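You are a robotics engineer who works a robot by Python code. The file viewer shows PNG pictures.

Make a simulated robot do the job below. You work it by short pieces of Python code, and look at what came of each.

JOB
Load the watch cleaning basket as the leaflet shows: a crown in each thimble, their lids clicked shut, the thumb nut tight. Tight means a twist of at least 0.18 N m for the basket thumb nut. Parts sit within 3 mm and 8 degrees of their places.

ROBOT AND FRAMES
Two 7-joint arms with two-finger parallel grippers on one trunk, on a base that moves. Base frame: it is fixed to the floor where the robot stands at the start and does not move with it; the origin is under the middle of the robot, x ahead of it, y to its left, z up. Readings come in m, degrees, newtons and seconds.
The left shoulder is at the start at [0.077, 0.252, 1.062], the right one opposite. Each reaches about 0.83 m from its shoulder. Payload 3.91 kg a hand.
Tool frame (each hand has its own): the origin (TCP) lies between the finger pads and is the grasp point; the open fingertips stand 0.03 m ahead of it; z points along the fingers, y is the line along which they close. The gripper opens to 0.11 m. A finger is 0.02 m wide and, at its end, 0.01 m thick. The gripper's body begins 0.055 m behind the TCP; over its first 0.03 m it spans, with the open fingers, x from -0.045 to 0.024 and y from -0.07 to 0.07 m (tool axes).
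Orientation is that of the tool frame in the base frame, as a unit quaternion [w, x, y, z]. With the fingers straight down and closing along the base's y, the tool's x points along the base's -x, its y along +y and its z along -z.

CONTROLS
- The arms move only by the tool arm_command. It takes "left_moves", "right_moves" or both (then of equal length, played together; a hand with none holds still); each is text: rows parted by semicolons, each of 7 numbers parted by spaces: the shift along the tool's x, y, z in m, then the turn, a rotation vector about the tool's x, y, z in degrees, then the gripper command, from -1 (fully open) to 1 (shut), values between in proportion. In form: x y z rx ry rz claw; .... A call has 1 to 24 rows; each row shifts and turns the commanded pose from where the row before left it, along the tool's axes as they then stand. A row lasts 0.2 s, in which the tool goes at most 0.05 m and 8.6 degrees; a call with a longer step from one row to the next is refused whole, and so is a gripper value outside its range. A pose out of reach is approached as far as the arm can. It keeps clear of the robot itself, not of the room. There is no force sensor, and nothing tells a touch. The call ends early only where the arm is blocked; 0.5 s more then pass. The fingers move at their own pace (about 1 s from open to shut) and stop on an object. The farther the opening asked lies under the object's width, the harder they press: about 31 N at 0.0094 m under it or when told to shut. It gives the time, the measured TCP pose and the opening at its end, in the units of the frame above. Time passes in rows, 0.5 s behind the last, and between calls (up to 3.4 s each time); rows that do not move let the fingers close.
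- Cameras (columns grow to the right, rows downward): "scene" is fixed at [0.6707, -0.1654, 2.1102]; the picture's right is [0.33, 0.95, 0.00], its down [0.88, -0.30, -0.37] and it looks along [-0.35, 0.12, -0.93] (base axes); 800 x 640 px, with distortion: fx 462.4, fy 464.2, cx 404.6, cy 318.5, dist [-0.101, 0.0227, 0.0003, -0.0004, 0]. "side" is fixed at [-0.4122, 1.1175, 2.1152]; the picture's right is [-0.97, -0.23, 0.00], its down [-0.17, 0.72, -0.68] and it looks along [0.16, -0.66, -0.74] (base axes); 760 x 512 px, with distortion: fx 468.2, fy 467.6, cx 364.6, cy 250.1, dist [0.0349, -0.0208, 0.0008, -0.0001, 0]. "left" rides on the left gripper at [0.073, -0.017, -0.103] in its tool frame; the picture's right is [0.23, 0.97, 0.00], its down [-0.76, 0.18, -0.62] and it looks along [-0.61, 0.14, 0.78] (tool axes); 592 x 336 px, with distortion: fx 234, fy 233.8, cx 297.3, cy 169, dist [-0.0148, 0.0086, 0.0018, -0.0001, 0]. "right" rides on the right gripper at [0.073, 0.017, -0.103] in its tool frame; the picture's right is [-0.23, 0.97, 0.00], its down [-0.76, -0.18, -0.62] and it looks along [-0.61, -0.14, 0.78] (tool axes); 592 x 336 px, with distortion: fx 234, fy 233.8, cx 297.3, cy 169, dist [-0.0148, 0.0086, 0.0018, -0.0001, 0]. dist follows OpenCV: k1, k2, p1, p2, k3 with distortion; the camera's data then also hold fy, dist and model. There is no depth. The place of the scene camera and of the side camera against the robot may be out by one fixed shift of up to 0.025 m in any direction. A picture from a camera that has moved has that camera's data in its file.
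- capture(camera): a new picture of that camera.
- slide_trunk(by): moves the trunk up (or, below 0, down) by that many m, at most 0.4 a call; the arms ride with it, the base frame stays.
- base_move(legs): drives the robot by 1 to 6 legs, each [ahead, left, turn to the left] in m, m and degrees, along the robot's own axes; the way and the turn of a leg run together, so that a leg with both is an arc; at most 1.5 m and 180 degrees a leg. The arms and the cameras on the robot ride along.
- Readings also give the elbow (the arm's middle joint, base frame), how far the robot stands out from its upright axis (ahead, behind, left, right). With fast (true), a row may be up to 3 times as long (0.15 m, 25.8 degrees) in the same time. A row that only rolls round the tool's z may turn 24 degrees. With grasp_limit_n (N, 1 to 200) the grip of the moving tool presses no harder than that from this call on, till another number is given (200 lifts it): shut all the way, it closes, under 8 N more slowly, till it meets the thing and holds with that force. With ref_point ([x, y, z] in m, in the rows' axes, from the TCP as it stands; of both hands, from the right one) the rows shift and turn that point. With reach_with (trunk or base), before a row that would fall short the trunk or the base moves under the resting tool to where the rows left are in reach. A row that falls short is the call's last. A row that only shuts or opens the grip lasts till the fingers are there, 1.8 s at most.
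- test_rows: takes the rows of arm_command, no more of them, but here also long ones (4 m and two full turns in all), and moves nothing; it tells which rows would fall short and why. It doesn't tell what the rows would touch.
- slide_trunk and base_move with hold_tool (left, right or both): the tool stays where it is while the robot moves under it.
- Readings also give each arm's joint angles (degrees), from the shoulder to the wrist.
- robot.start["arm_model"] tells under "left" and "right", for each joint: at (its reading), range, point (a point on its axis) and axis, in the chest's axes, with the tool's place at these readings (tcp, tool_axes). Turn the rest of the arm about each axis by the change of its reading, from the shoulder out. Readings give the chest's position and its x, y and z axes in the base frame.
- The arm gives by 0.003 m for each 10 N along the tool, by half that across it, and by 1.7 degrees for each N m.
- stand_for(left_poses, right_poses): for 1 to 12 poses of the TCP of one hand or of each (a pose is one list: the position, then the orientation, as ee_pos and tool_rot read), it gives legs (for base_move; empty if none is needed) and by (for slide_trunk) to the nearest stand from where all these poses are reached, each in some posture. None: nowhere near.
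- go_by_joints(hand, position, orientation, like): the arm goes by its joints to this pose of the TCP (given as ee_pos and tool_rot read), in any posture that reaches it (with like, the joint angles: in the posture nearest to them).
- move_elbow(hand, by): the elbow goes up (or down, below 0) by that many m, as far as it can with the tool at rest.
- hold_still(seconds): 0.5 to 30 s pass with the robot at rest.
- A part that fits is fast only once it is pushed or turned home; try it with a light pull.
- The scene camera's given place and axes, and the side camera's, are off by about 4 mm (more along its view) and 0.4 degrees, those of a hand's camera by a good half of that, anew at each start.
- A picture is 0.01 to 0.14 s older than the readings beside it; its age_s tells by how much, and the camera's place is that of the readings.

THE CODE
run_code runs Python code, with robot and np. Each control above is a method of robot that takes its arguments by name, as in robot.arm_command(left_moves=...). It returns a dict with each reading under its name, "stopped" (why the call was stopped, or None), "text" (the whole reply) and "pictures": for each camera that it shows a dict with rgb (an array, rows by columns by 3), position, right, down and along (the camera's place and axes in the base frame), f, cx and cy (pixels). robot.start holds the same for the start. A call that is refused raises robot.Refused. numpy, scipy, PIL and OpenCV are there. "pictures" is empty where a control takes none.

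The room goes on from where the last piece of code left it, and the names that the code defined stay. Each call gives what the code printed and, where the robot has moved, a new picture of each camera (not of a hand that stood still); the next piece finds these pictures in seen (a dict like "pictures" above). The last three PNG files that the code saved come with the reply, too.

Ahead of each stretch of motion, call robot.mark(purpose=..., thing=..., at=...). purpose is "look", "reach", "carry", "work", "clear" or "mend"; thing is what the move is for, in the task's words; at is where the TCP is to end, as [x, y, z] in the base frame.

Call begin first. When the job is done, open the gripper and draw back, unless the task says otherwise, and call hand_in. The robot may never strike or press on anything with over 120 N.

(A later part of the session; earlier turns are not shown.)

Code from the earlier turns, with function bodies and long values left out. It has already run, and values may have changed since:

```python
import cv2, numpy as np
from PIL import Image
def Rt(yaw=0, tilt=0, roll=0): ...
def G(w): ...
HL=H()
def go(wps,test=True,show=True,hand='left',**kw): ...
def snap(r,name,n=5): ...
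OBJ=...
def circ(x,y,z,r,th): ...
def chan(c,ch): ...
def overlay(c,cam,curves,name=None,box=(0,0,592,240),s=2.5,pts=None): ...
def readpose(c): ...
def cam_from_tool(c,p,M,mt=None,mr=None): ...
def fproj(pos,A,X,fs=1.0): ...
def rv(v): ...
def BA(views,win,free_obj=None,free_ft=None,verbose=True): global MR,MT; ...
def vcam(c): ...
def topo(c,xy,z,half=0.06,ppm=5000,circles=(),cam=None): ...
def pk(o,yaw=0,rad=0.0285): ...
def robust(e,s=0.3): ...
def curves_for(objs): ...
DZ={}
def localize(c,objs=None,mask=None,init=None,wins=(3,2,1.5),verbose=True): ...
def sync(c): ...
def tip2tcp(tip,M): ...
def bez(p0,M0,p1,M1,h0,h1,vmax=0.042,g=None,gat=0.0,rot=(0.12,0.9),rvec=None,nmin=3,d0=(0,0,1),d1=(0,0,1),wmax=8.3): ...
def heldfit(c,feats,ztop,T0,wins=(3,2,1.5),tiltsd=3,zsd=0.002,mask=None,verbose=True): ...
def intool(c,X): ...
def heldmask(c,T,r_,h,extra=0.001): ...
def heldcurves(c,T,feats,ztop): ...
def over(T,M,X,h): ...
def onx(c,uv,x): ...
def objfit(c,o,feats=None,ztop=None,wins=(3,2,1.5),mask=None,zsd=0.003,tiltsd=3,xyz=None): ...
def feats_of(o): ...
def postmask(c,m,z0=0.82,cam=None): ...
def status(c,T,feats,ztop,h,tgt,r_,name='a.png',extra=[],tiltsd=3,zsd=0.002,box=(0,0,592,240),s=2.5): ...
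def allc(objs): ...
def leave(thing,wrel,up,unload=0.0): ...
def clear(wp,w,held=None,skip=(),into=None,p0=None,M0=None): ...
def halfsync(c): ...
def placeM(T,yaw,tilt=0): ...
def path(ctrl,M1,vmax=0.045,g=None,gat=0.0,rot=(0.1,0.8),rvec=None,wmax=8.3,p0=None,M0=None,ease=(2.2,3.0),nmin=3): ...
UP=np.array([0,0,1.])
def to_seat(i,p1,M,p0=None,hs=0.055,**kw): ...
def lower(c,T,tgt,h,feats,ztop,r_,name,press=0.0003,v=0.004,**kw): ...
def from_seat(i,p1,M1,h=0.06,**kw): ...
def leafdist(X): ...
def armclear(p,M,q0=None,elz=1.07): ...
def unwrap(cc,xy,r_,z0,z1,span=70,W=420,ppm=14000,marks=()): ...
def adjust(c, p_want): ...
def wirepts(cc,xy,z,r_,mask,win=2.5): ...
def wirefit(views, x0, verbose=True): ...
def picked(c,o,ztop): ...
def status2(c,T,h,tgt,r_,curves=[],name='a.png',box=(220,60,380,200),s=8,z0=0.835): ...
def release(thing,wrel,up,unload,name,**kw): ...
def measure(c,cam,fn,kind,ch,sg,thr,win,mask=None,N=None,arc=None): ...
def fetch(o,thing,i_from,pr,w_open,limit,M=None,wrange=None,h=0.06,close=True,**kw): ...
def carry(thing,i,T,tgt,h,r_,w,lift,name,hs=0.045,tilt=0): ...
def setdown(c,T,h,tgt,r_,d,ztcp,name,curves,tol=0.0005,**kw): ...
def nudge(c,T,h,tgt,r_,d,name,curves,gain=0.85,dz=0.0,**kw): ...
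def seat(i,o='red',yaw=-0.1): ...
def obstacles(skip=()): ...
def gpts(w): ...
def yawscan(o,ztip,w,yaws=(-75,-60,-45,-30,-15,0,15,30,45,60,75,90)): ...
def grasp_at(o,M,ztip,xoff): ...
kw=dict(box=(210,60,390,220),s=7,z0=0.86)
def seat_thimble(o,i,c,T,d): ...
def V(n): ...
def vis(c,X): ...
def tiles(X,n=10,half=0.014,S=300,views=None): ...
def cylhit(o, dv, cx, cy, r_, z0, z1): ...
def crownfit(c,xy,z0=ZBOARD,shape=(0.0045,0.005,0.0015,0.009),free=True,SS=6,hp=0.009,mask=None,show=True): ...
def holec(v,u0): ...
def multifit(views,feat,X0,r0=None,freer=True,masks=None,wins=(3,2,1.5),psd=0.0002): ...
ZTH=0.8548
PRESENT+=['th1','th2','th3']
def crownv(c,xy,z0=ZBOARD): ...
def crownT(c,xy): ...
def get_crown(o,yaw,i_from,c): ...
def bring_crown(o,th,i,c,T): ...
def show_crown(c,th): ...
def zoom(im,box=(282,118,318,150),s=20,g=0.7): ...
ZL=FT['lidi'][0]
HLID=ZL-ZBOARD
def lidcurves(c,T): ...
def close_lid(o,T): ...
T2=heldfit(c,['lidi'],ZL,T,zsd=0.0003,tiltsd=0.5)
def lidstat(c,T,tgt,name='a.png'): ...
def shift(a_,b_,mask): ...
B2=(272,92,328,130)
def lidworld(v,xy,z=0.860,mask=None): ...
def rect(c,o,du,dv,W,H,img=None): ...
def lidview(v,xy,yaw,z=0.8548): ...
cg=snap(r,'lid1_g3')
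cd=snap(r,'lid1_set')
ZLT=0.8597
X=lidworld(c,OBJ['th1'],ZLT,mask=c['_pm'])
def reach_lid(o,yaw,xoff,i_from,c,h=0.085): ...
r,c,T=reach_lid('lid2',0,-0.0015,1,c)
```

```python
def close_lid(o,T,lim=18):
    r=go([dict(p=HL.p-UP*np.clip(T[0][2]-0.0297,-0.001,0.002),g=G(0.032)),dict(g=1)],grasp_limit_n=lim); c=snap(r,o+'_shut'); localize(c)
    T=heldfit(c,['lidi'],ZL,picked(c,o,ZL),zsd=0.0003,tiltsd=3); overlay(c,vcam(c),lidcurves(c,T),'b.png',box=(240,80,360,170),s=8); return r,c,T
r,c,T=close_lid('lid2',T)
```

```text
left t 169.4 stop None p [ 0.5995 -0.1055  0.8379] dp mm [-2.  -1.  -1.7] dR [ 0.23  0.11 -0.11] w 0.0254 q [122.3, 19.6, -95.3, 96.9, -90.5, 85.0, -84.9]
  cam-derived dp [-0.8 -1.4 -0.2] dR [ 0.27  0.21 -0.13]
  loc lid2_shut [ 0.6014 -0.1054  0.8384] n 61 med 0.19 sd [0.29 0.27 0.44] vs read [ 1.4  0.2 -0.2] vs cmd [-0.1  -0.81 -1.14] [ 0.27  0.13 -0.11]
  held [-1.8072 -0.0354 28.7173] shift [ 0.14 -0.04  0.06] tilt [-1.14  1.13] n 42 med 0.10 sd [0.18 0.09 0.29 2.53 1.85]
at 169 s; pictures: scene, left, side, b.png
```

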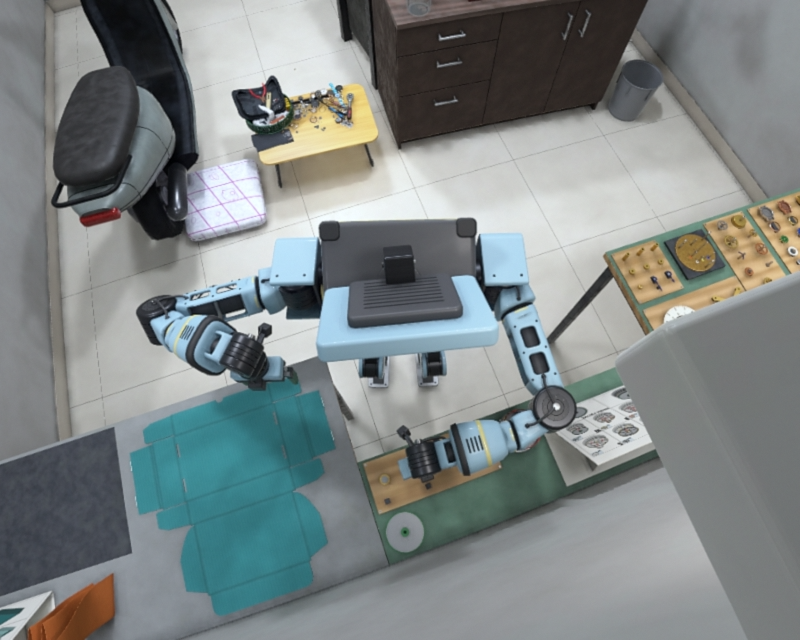

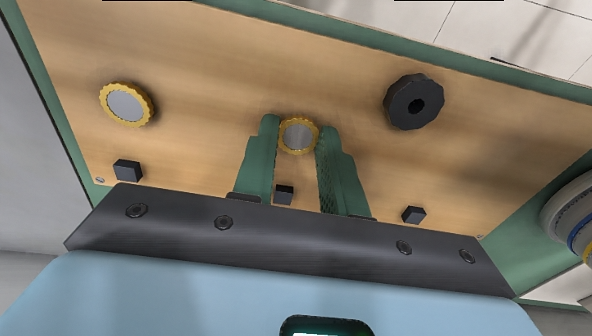

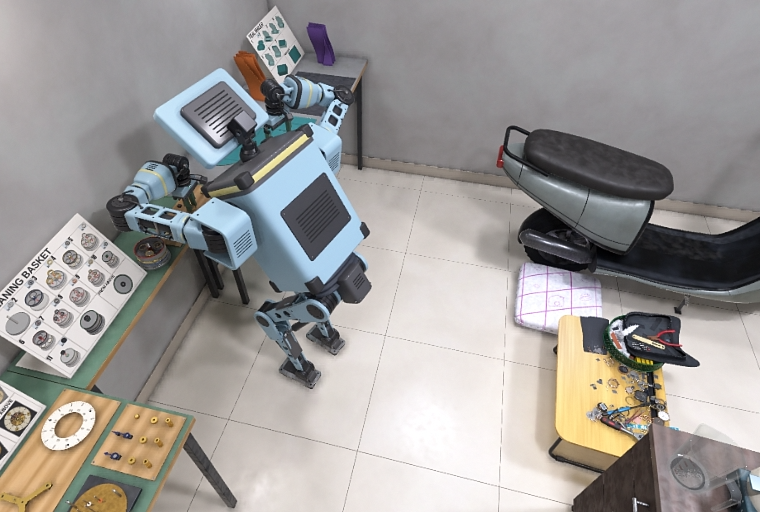

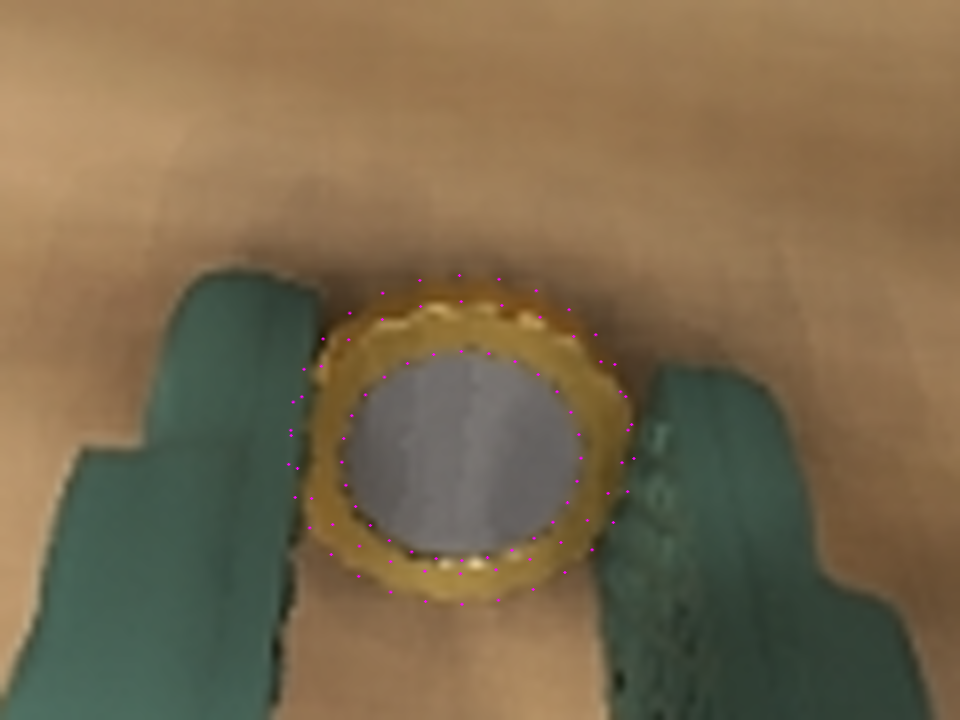

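```python
T=(T[0],c['tM'].T.copy())
halfsync(c); tgt=np.r_[OBJ['th2'],ZTH]
r,c=carry('thimble lid',0,T,tgt,HLID,0.0137,0.026,0.004,'lid2_over',hs=0.06)
T2=heldfit(c,['lidi'],ZL,T,zsd=0.0002,tiltsd=0.5); d=status2(c,T2,HLID,tgt,0.0137,[],**kw)
```

```text
clear {'stack': np.float64(5.4), 'post': np.float64(11.3), 'leaf': np.float64(12.7), 'nut': np.float64(27.2), 'ped1': np.float64(31.4)}
left t 172.1 stop None p [0.633  0.1727 0.8942] dp mm [-1.1 -0.6 -0.5] dR [ 0.   -0.11  0.11] w 0.0255 q [125.4, 67.2, -90.0, 120.4, -87.5, 91.8, -108.9]
  cam-derived dp [-1.1  0.  -1.1] dR [-0.05 -0.09 -0.05]
  held [-1.7672 -0.0027 28.6986] shift [-0.04  0.03  0.02] tilt [-0.02  0.03] n 42 med 0.10 sd [0.14 0.08 0.19 0.83 0.78]
  loc lid2_over [0.6331 0.1727 0.8934] n 212 med 0.10 sd [0.08 0.09 0.13] vs read [ 0.  -0.3 -0.6] vs cmd [-0.98 -0.53 -1.27] [-0.07 -0.11 -0.02]
  part bottom - target [-0.948  -0.5453  2.7531] axis [-0.2653  0.3691]
at 172 s; pictures: scene, left, side, a.png
```

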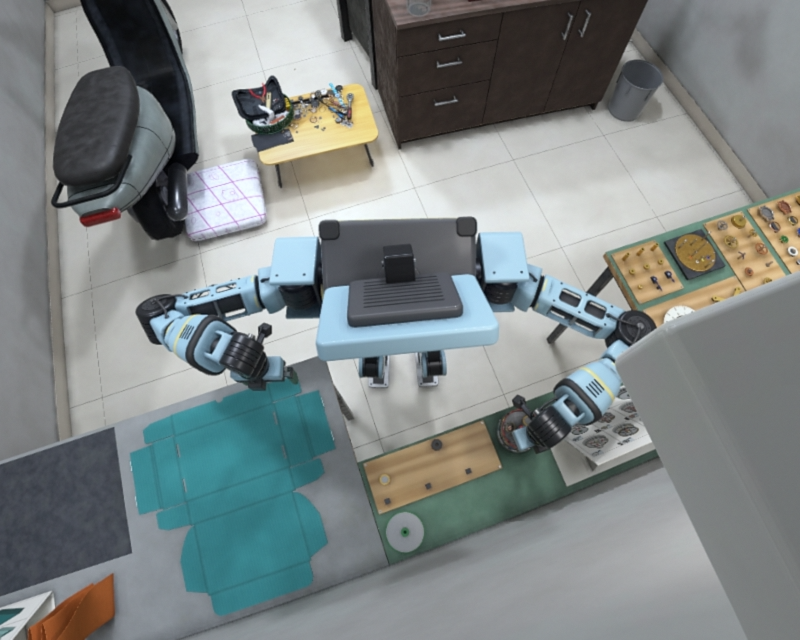

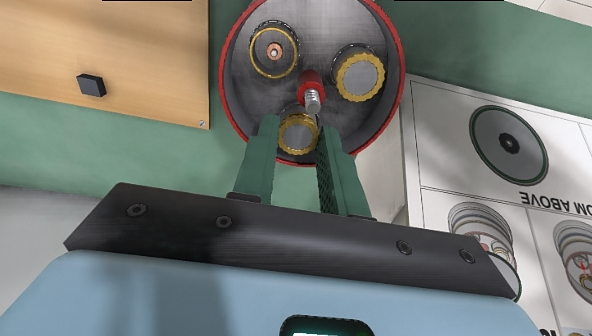

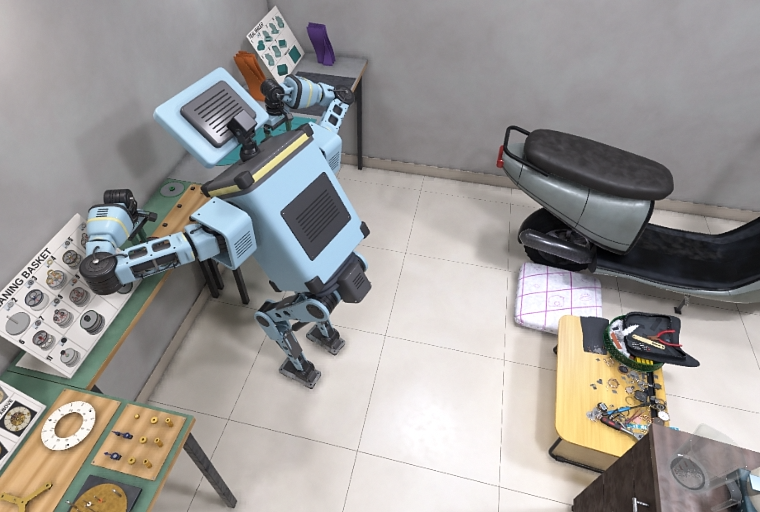

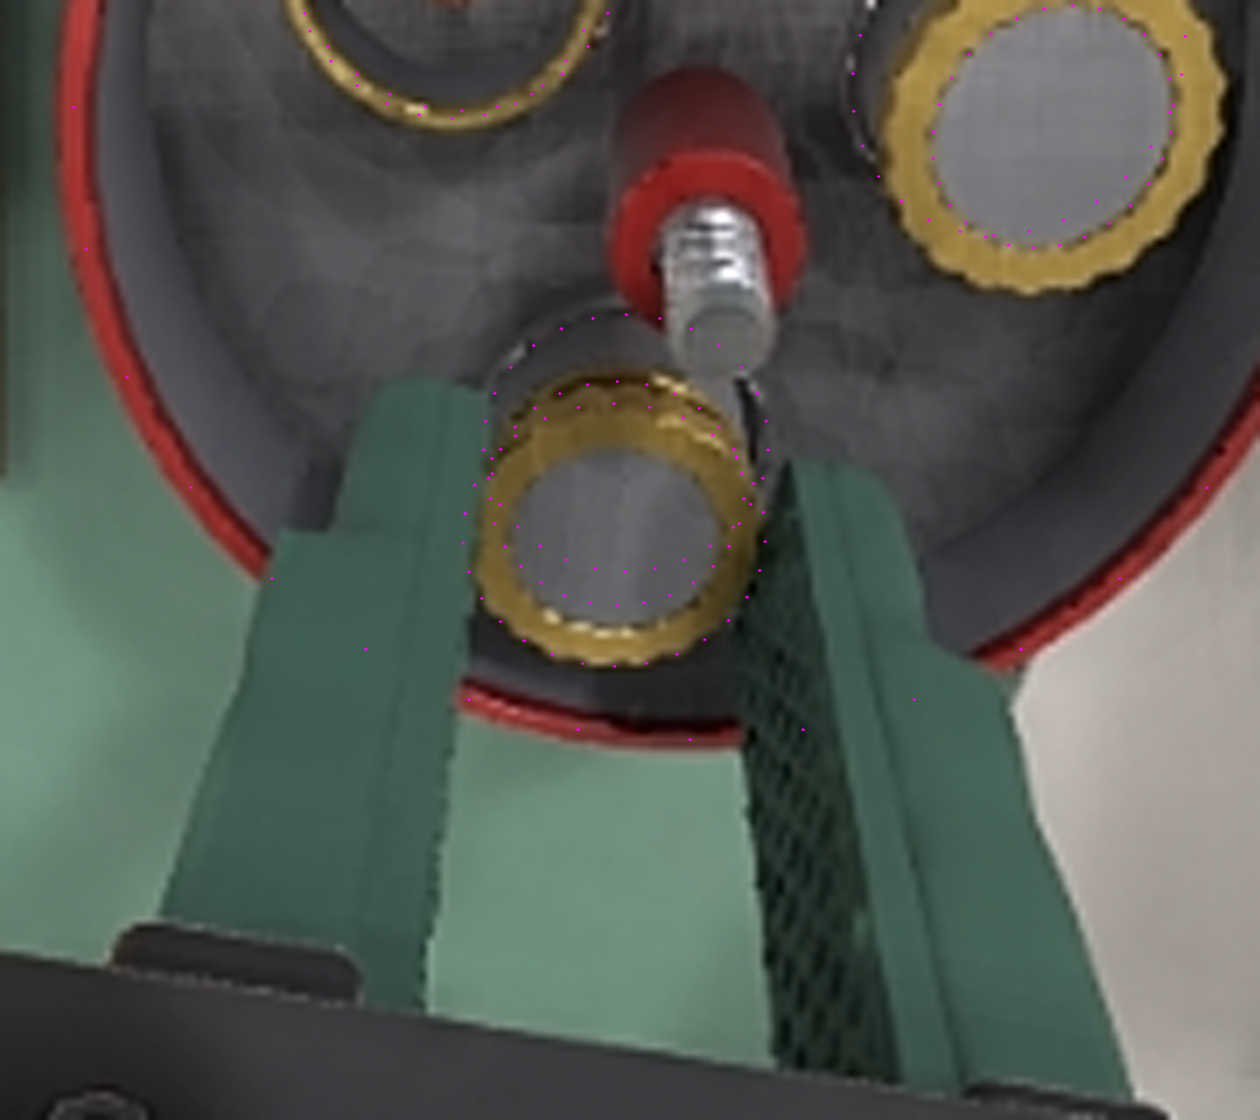

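```python
def lid_in(o,c,T,d,tgt):
    p1=HL.p-np.r_[d[:2],0.0006]; p2=p1.copy(); p2[2]=HL.p[2]-(d[2]+0.0024)
    r=go([dict(p=p1),dict(p=p2,n=2)]); c=snap(r,o+'_down'); T,d=lidstat(c,T,tgt); return r,c,T,d
r,c,T3,d=lid_in('lid2',c,T2,d,tgt)
```

```text
left t 172.9 stop None p [0.6332 0.1741 0.8885] dp mm [-1.8  0.3 -1. ] dR [ 0.   -0.11  0.11] w 0.0255 q [124.9, 67.2, -90.2, 120.2, -88.0, 91.3, -109.2]
  cam-derived dp [-2.5  0.1  0.1] dR [-0.07 -0.1  -0.13]
  held [-1.6894 -0.0035 28.5722] shift [-0.08 -0.    0.13] tilt [0.05 0.14] n 42 med 0.09 sd [0.3  0.1  0.51 1.92 1.58]
  loc lid2_down [0.6345 0.1735 0.889 ] n 214 med 0.11 sd [0.07 0.09 0.12] vs read [ 1.6 -0.4 -0.1] vs cmd [-0.52 -0.28 -0.51] [-0.07 -0.15 -0.02]
  part bottom - target [ 0.3969  0.2293 -1.51  ] axis [-0.2539  0.5117]
  lid top z 0.8604 band gap mm 1.19
at 173 s; pictures: scene, left, side, a.png
```

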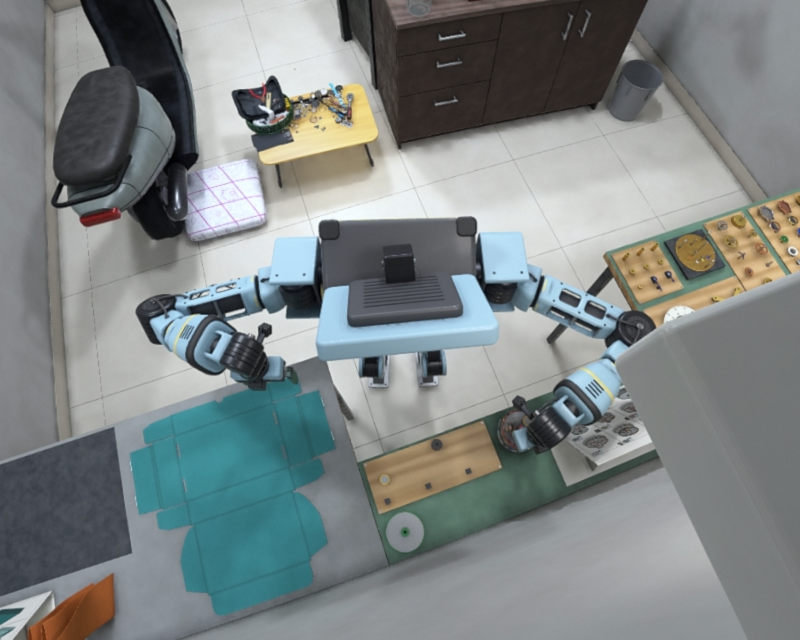

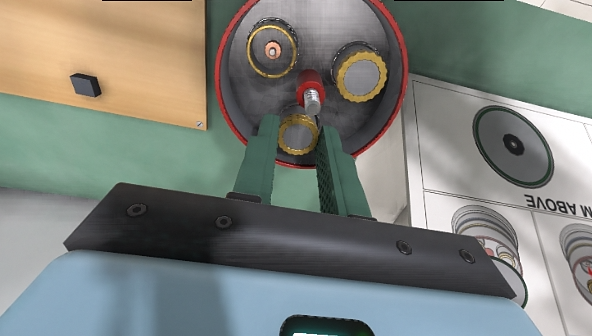

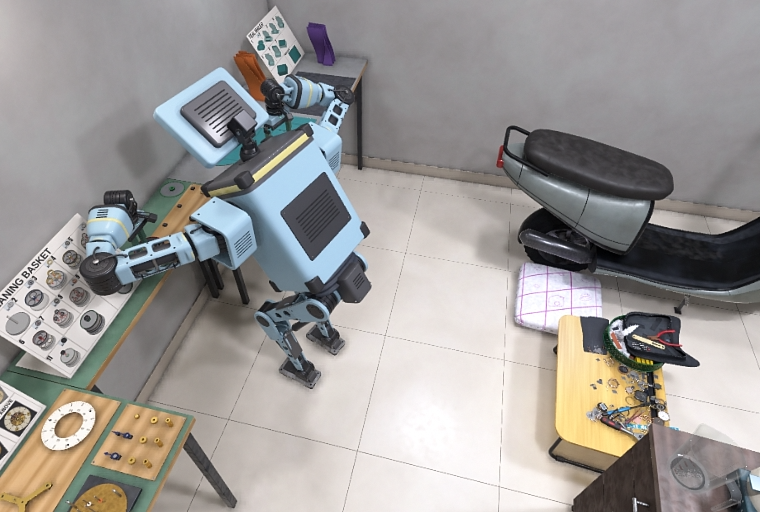

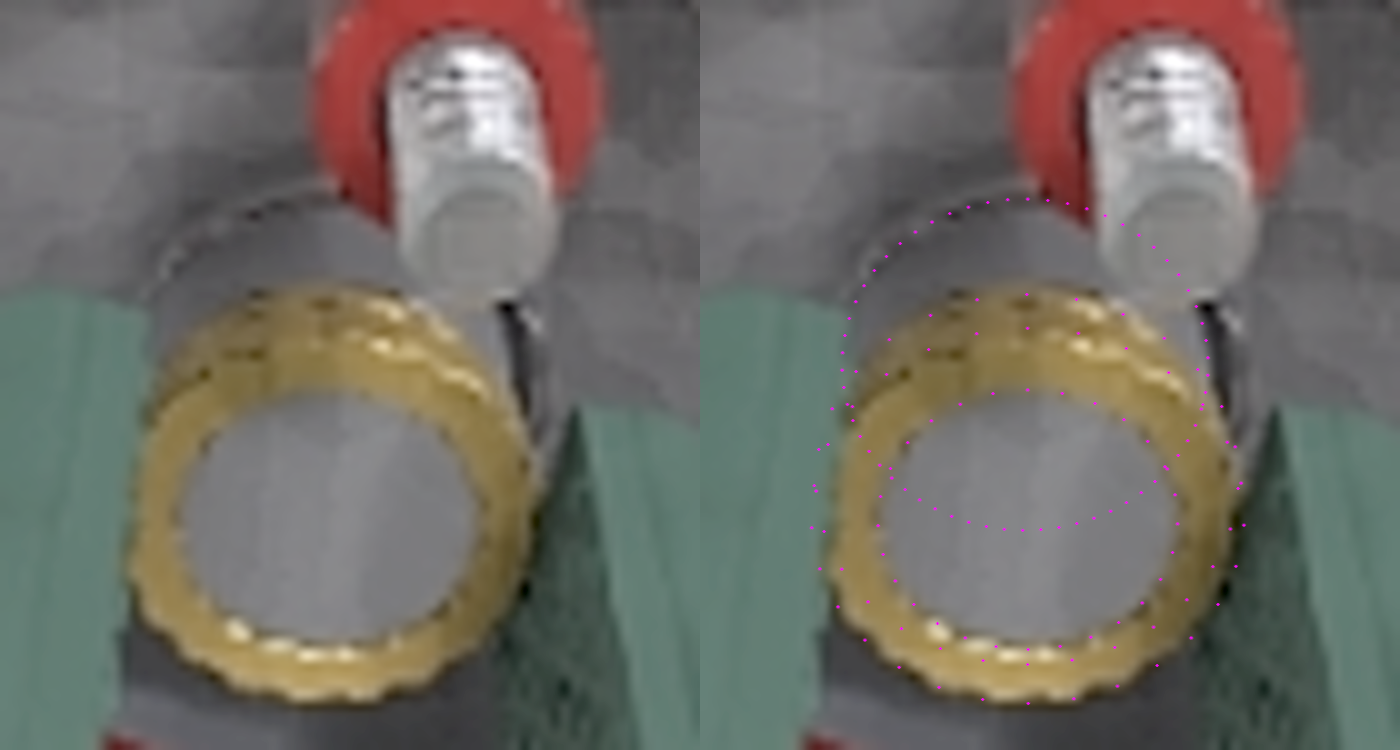

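```python
def lidmask(c,T): return postmask(c,heldmask(c,T,0.0137,HLID),0.86)
def top_press(o,c,T,xy):
    robot.mark(purpose='work',thing='thimble lid',at=[HL.p[0],HL.p[1],0.8925])
    p0=HL.p.copy()
    r=go([dict(g=G(0.032)),dict(p=np.r_[p0[:2],0.8968],n=1),dict(g=G(0.016))]); c=snap(r,o+'_above')
    Tq=(np.r_[T[0][:2],0.036],T[1]); localize(c,mask=lidmask(c,Tq)); X=lidworld(c,xy,0.8603); print('lid at',X,(X[:2]-xy)*1e3)
    assert np.hypot(*(X[:2]-xy))<0.0013
    r=go([dict(p=np.r_[HL.p[:2],0.8822],n=4)]); c=snap(r,o+'_top'); localize(c,mask=lidmask(c,(np.r_[T[0][:2],0.033],T[1])))
    return r,c
r,c=top_press('lid2',c,T3,np.array(OBJ['th2']))
Image.fromarray((255*(np.hstack([lidview(V(n),OBJ['th2'],0) for n in ['lid2_down','lid2_above','lid2_top']])/255.)**0.7).astype(np.uint8)).save('a.png')
```

```text
left t 174.4 stop None p [0.6332 0.1738 0.8946] dp mm [-1.8 -0.  -2.2] dR [0.11 0.   0.11] w 0.0154 q [125.4, 67.2, -89.6, 120.1, -87.2, 92.2, -109.1]
  cam-derived dp [-1. -0. -0.] dR [-0.06 -0.12 -0.  ]
  loc lid2_above [0.634  0.1735 0.8954] n 212 med 0.10 sd [0.08 0.1  0.12] vs read [ 0.4 -0.3 -0.3] vs cmd [-1.02 -0.27 -1.37] [-0.01 -0.06  0.01]
lid at [0.6361 0.1733 0.8603] [0.1767 0.0516]
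left t 175.5 stop None p [0.633  0.1722 0.8918] dp mm [-2.  -1.6  9.6] dR [-0.11 -0.34 -0.11] w 0.0154 q [124.7, 67.1, -89.6, 120.1, -88.1, 91.7, -109.2]
  cam-derived dp [-2.6 -0.5  9.5] dR [-0.05 -0.49 -0.08]
  loc lid2_top [0.6342 0.1732 0.892 ] n 219 med 0.11 sd [0.07 0.09 0.12] vs read [ 1.1  0.5 -0.1] vs cmd [-0.82 -0.65  9.75] [-0.09 -0.48 -0.03]
at 176 s; pictures: scene, left, side, a.png
```

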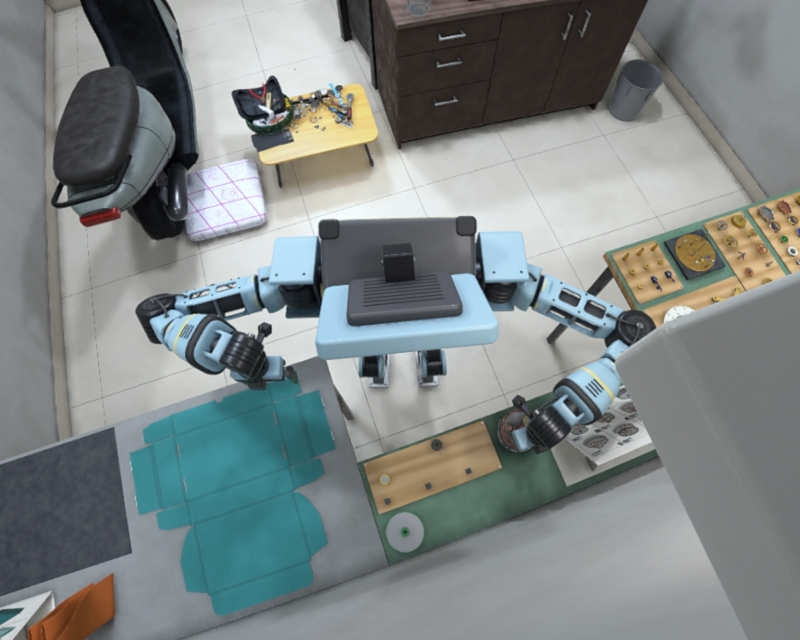

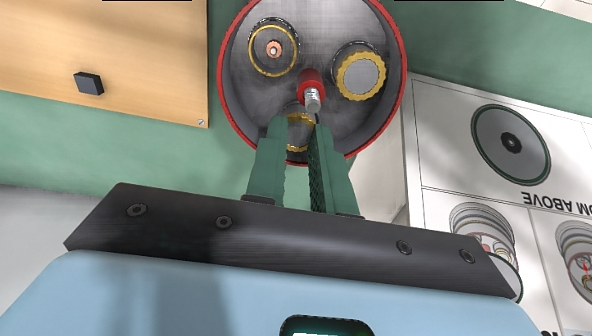

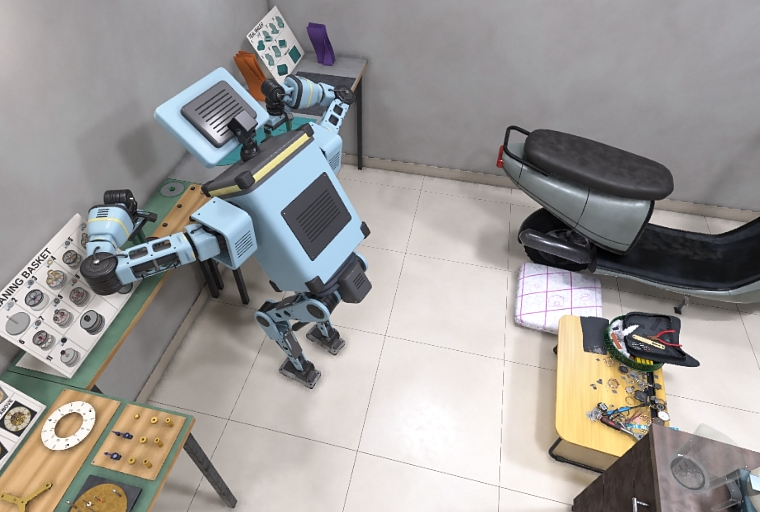

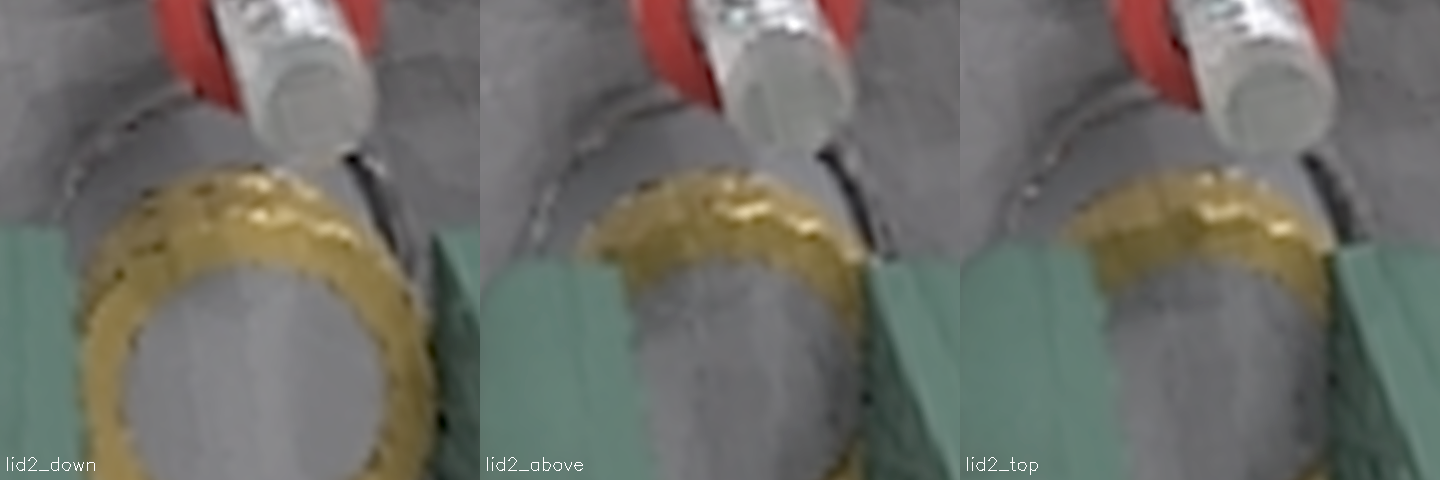

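```python
def pull_test(o,T,zb=0.0):
    robot.mark(purpose='work',thing='thimble lid',at=[HL.p[0],HL.p[1],0.8915])
    r=go([dict(p=np.r_[HL.p[:2],0.8953+zb],n=2),dict(g=G(0.033)),dict(p=np.r_[HL.p[:2],0.8887+zb],n=1),dict(),dict(g=1)],grasp_limit_n=12); cg=snap(r,o+'_g'); localize(cg,mask=lidmask(cg,T))
    assert 0.0245<r['left_width']<0.028
    r=go([dict(p=HL.p+UP*0.0032,n=1)]); c=snap(r,o+'_pull'); localize(c,mask=lidmask(c,T))
    Image.fromarray(np.vstack([zoom(cg['rgb'],(272,96,328,134),16,0.6),zoom(c['rgb'],(272,96,328,134),16,0.6)])).save('b.png'); return r,c,cg
r,c,cg=pull_test('lid2',T3,0.0008)
```

```text
left t 177.6 stop None p [0.6329 0.1741 0.8878] dp mm [-2.1  0.3 -1.7] dR [ 0.    0.   -0.11] w 0.0259 q [127.4, 67.2, -92.6, 120.2, -87.3, 90.8, -109.2]
  cam-derived dp [-0.8  1.4 -0.6] dR [-0.01  0.05 -0.12]
  loc lid2_g [0.6344 0.1736 0.8884] n 217 med 0.12 sd [0.07 0.09 0.12] vs read [ 0.9 -1.   0. ] vs cmd [-0.57 -0.24 -1.12] [-0.04 -0.01 -0.07]
left t 178.1 stop None p [0.6348 0.1735 0.8911] dp mm [-0.2 -0.3 -1.6] dR [ 0.    0.   -0.11] w 0.0259 q [127.6, 67.2, -92.3, 120.2, -87.0, 91.2, -109.2]
  cam-derived dp [-0.3  0.3 -1.3] dR [ 0.04 -0.14 -0.09]
  loc lid2_pull [0.6344 0.1735 0.8916] n 219 med 0.11 sd [0.07 0.09 0.12] vs read [-0.5 -0.2  0.3] vs cmd [-0.67 -0.3  -1.13] [-0.02 -0.08 -0.07]
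at 178 s; pictures: scene, left, side, b.png
```

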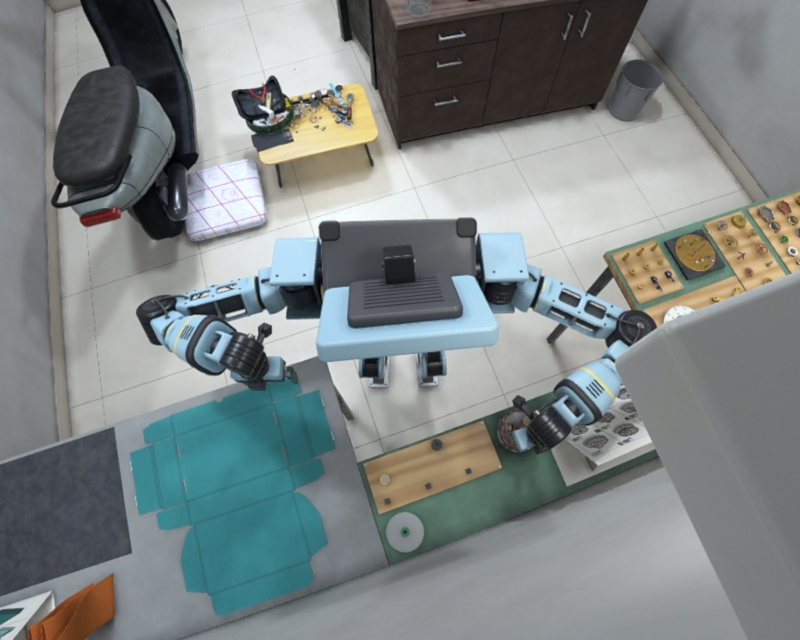

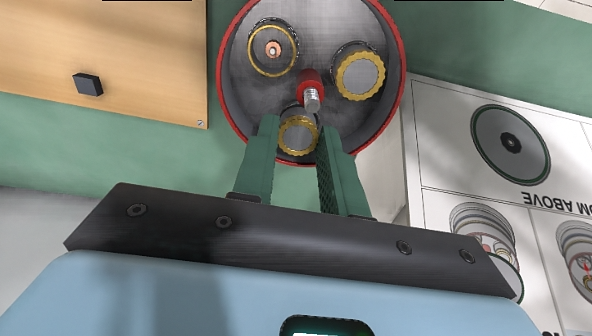

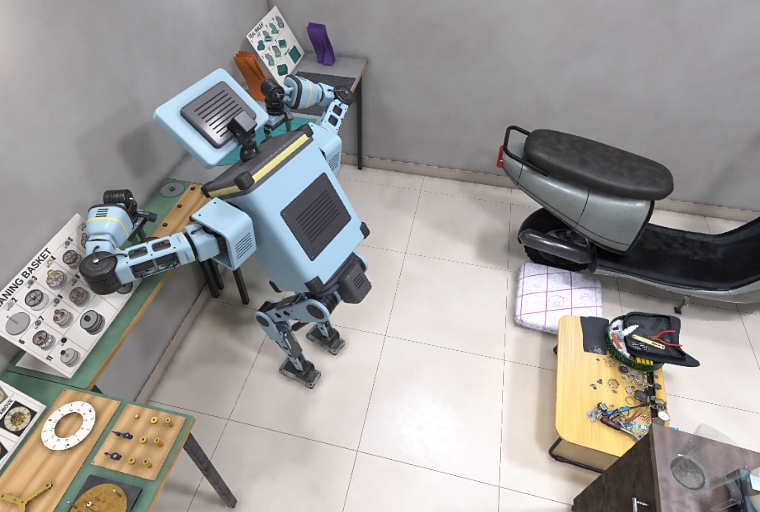

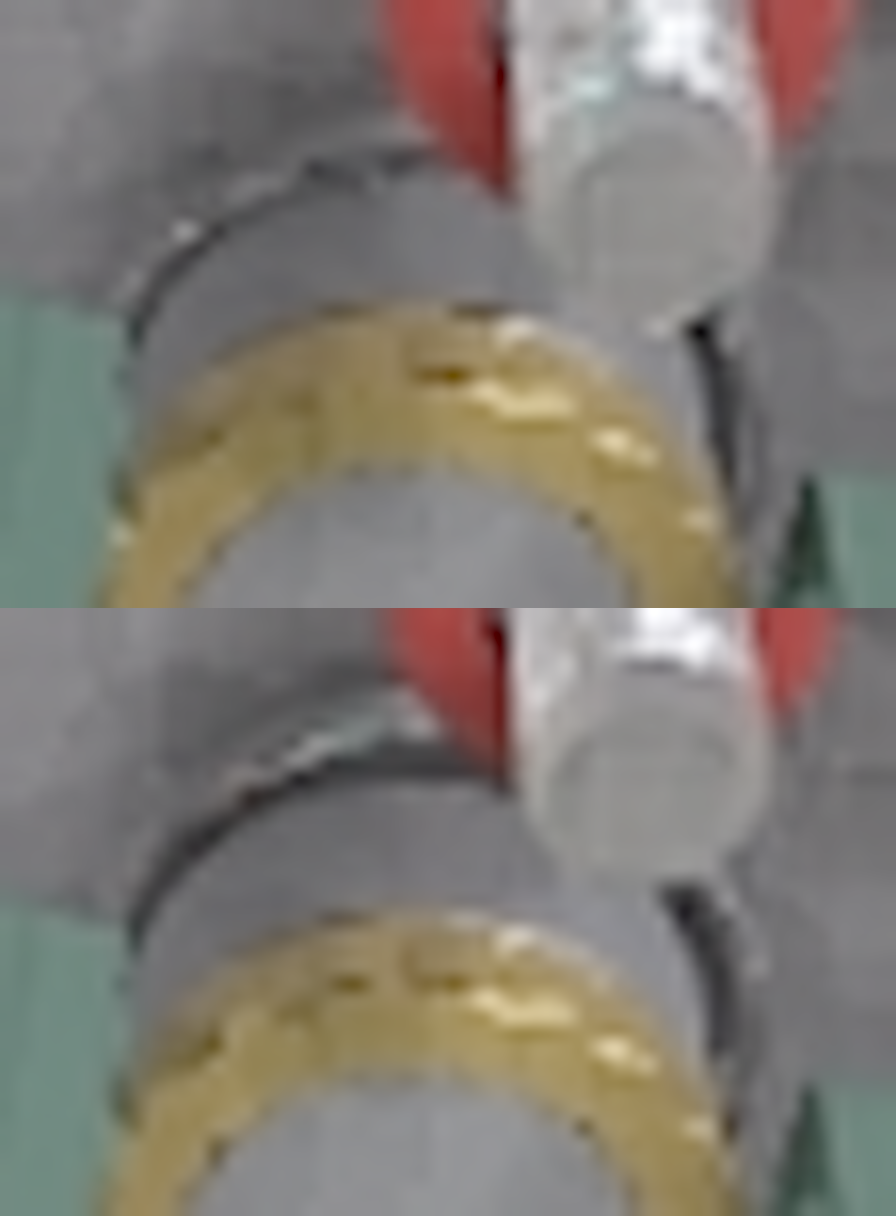

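```python
def set_back(o,th,i,T,cg,c):
    X=lidworld(c,OBJ[th],ZLT+c['tp'][2]-cg['tp'][2]); e=np.clip(seat(i)-X[:2],-0.0007,0.0007); print('centre - seat',(X[:2]-seat(i))*1e3)
    r=go([dict(p=HL.p+np.r_[0.7*e,-(c['tp'][2]-cg['tp'][2])-0.0008],n=2)]); cd=snap(r,o+'_set'); localize(cd,mask=lidmask(cd,T))
    assert cd['tp'][2]<cg['tp'][2]+0.0007
    PRESENT.remove(th)
    r,c=release('thimble lid',0.034,0.022,0,o+'_left')
    X=lidworld(c,OBJ[th],ZLT,mask=c['_pm']); print(X,(X[:2]-seat(i))*1e3); OBJ[o]=list(X[:2]); DZ[o]=ZLT-ZL; PRESENT.append(o)
    overlay(c,vcam(c),allc([o,'red']),'a.png',box=(225,20,395,190),s=6); return r,c
r,c=set_back('lid2','th2',0,T3,cg,c)
B3=(274,98,326,124)
Image.fromarray(np.vstack([np.hstack([zoom(V(n)['rgb'],B3,10,0.6) for n in row]) for row in (['lid1_g3','lid1_pull3','lid1_set'],['lid1_press2','lid1_pull2','lid1_regrip'])])).save('b.png')
for n in ['lid1_g3','lid1_pull3','lid1_set','lid1_press2','lid1_pull2']:
    I=V(n)['rgb'].astype(float); yl=((I[...,0]+I[...,1])/2-I[...,2])[104:119,294:305].mean(1); print(n,yl.round(0))
```

```text
centre - seat [ 0.6958 -0.5122]
left t 178.8 stop None p [0.6349 0.1739 0.8884] dp mm [ 0.4 -0.3 -0.3] dR [ 0.    0.   -0.23] w 0.0259 q [127.2, 67.3, -92.4, 120.1, -87.3, 90.8, -109.4]
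  cam-derived dp [-0.5  1.2  0.3] dR [-0.02  0.05 -0.11]
  loc lid2_set [0.6347 0.1744 0.8883] n 216 med 0.11 sd [0.07 0.09 0.12] vs read [ 0.2 -0.2 -0.4] vs cmd [ 0.15  0.21 -0.41] [-0.04 -0.02 -0.13]
  cam-derived dp [ 0.2 -0.9 -0. ] dR [-0.11  0.04 -0.06]
  loc lid2_left [0.6338 0.1737 0.9097] n 210 med 0.10 sd [0.1  0.12 0.14] vs read [-0.5  0.4 -0.5] vs cmd [-0.76 -0.43 -1.01] [-0.1   0.   -0.12]
[0.6371 0.1745 0.8597] [0.9682 0.3715]
lid1_g3 [12.  2. -2. -2. -2. -0.  9. 24. 37. 45. 53. 61. 66. 67. 65.]
lid1_pull3 [-0. -2. -2. -2. -3. -1.  9. 25. 38. 46. 56. 66. 72. 72. 70.]
lid1_set [32. 14.  3. -1. -2.  1. 11. 26. 38. 45. 53. 62. 67. 68. 66.]
lid1_press2 [19.  5. -1. -2. -2.  1. 12. 27. 38. 45. 53. 60. 65. 66. 65.]
lid1_pull2 [-1. -2. -2.  3. 14. 30. 40. 42. 43. 48. 56. 65. 68. 69. 67.]
at 180 s; pictures: scene, left, side, a.png, b.png
```

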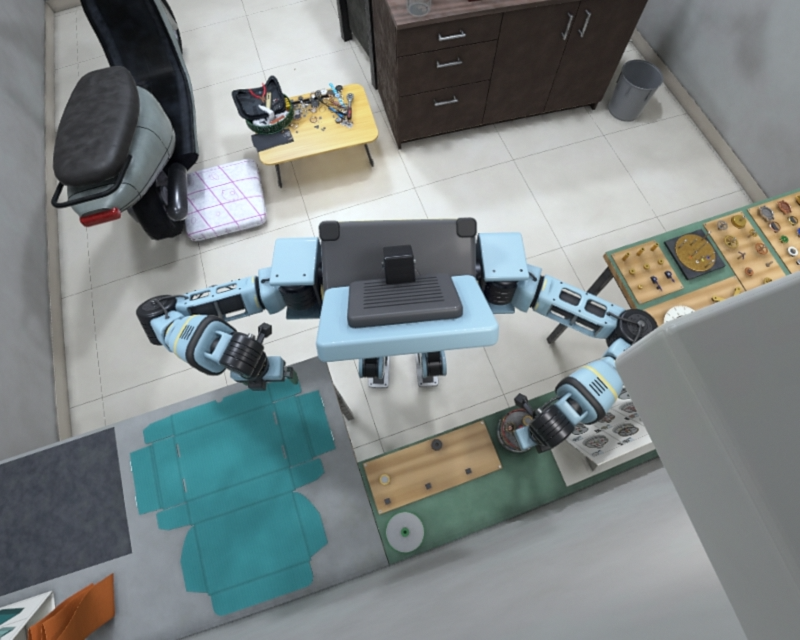

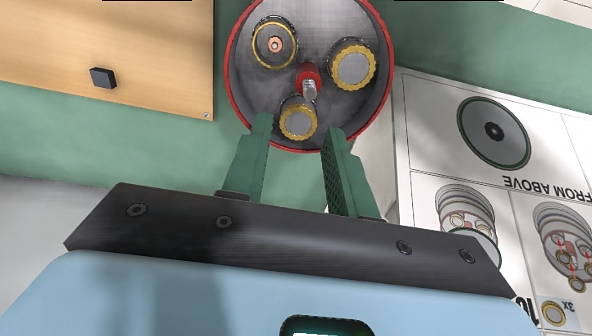

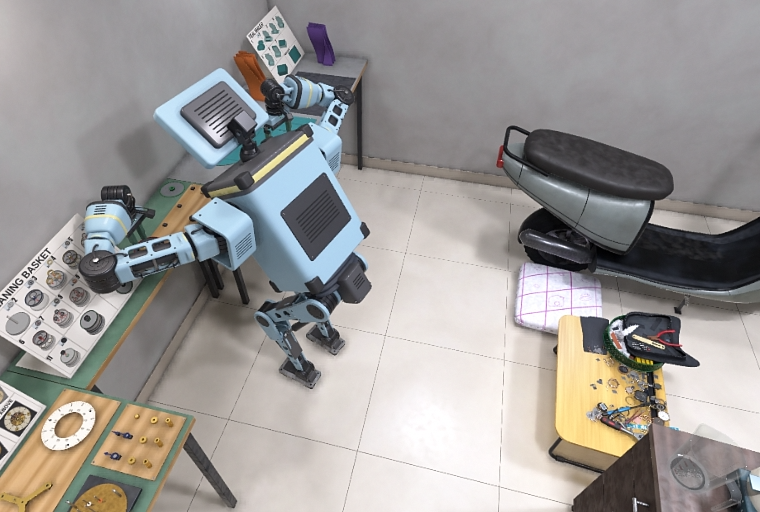

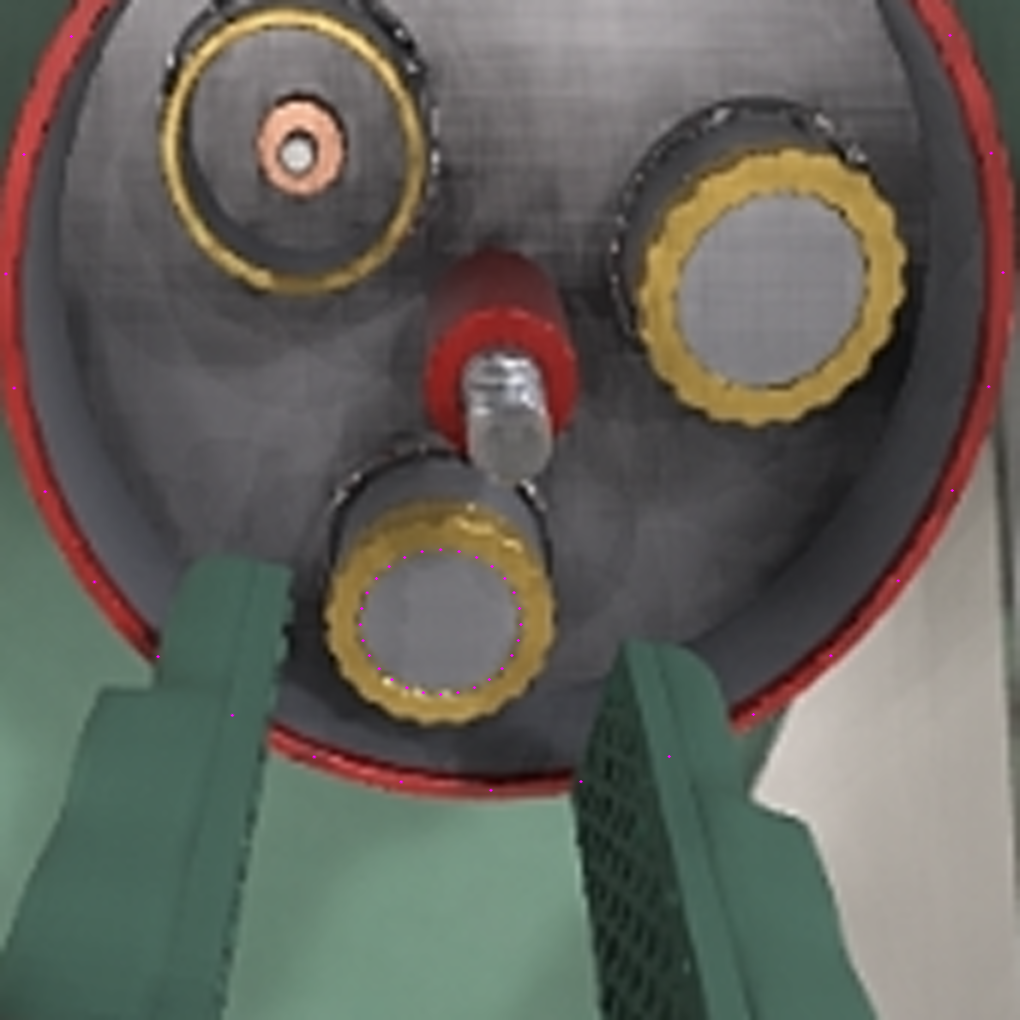

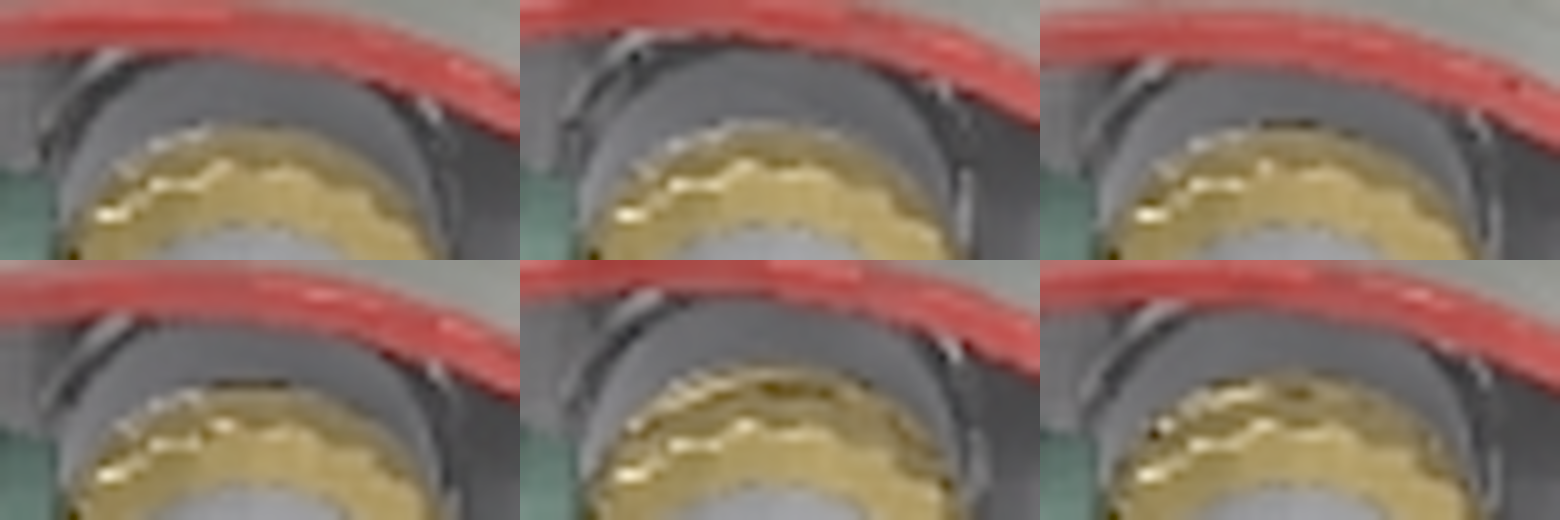

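```python
halfsync(c); M=Rt(60,0); pr=grasp_at('lid3',M,0.8086,0.0015)
r,c=fetch('lid3','thimble lid',0,pr,0.038,18,M=M,h=0.09,wrange=(0.0245,0.028))
T=heldfit(c,['lidi'],ZL,picked(c,'lid3',ZL),zsd=0.0003,tiltsd=3); overlay(c,vcam(c),allc(PRESENT)+lidcurves(c,T),'b.png')
```

```text
clear {'leaf': np.float64(12.7), 'stack': np.float64(13.2), 'ped2': np.float64(14.8), 'post': np.float64(18.4), 'green': np.float64(58.0)}
left t 183.7 stop None p [ 0.6043 -0.2066  0.8388] dp mm [-0.9 -0.5  0.2] dR [-0.1  -0.06  0.  ] w 0.0256 q [121.4, 1.8, -95.7, 74.2, -89.1, 84.2, -29.6]
  cam-derived dp [-0.6  0.9  0.6] dR [-0.08 -0.11  0.07]
  loc lid3_grip [ 0.6055 -0.2061  0.8389] n 73 med 0.13 sd [0.33 0.29 0.43] vs read [ 1.  -0.1 -0.1] vs cmd [0.33 0.05 0.26] [-0.06 -0.08  0.04]
  held [ 1.4724  0.1359 29.1522] shift [-0.01  0.26  0.07] tilt [-0.45 -0.65] n 43 med 0.09 sd [0.18 0.09 0.29 1.79 2.53]
at 184 s; pictures: scene, left, side, b.png
```

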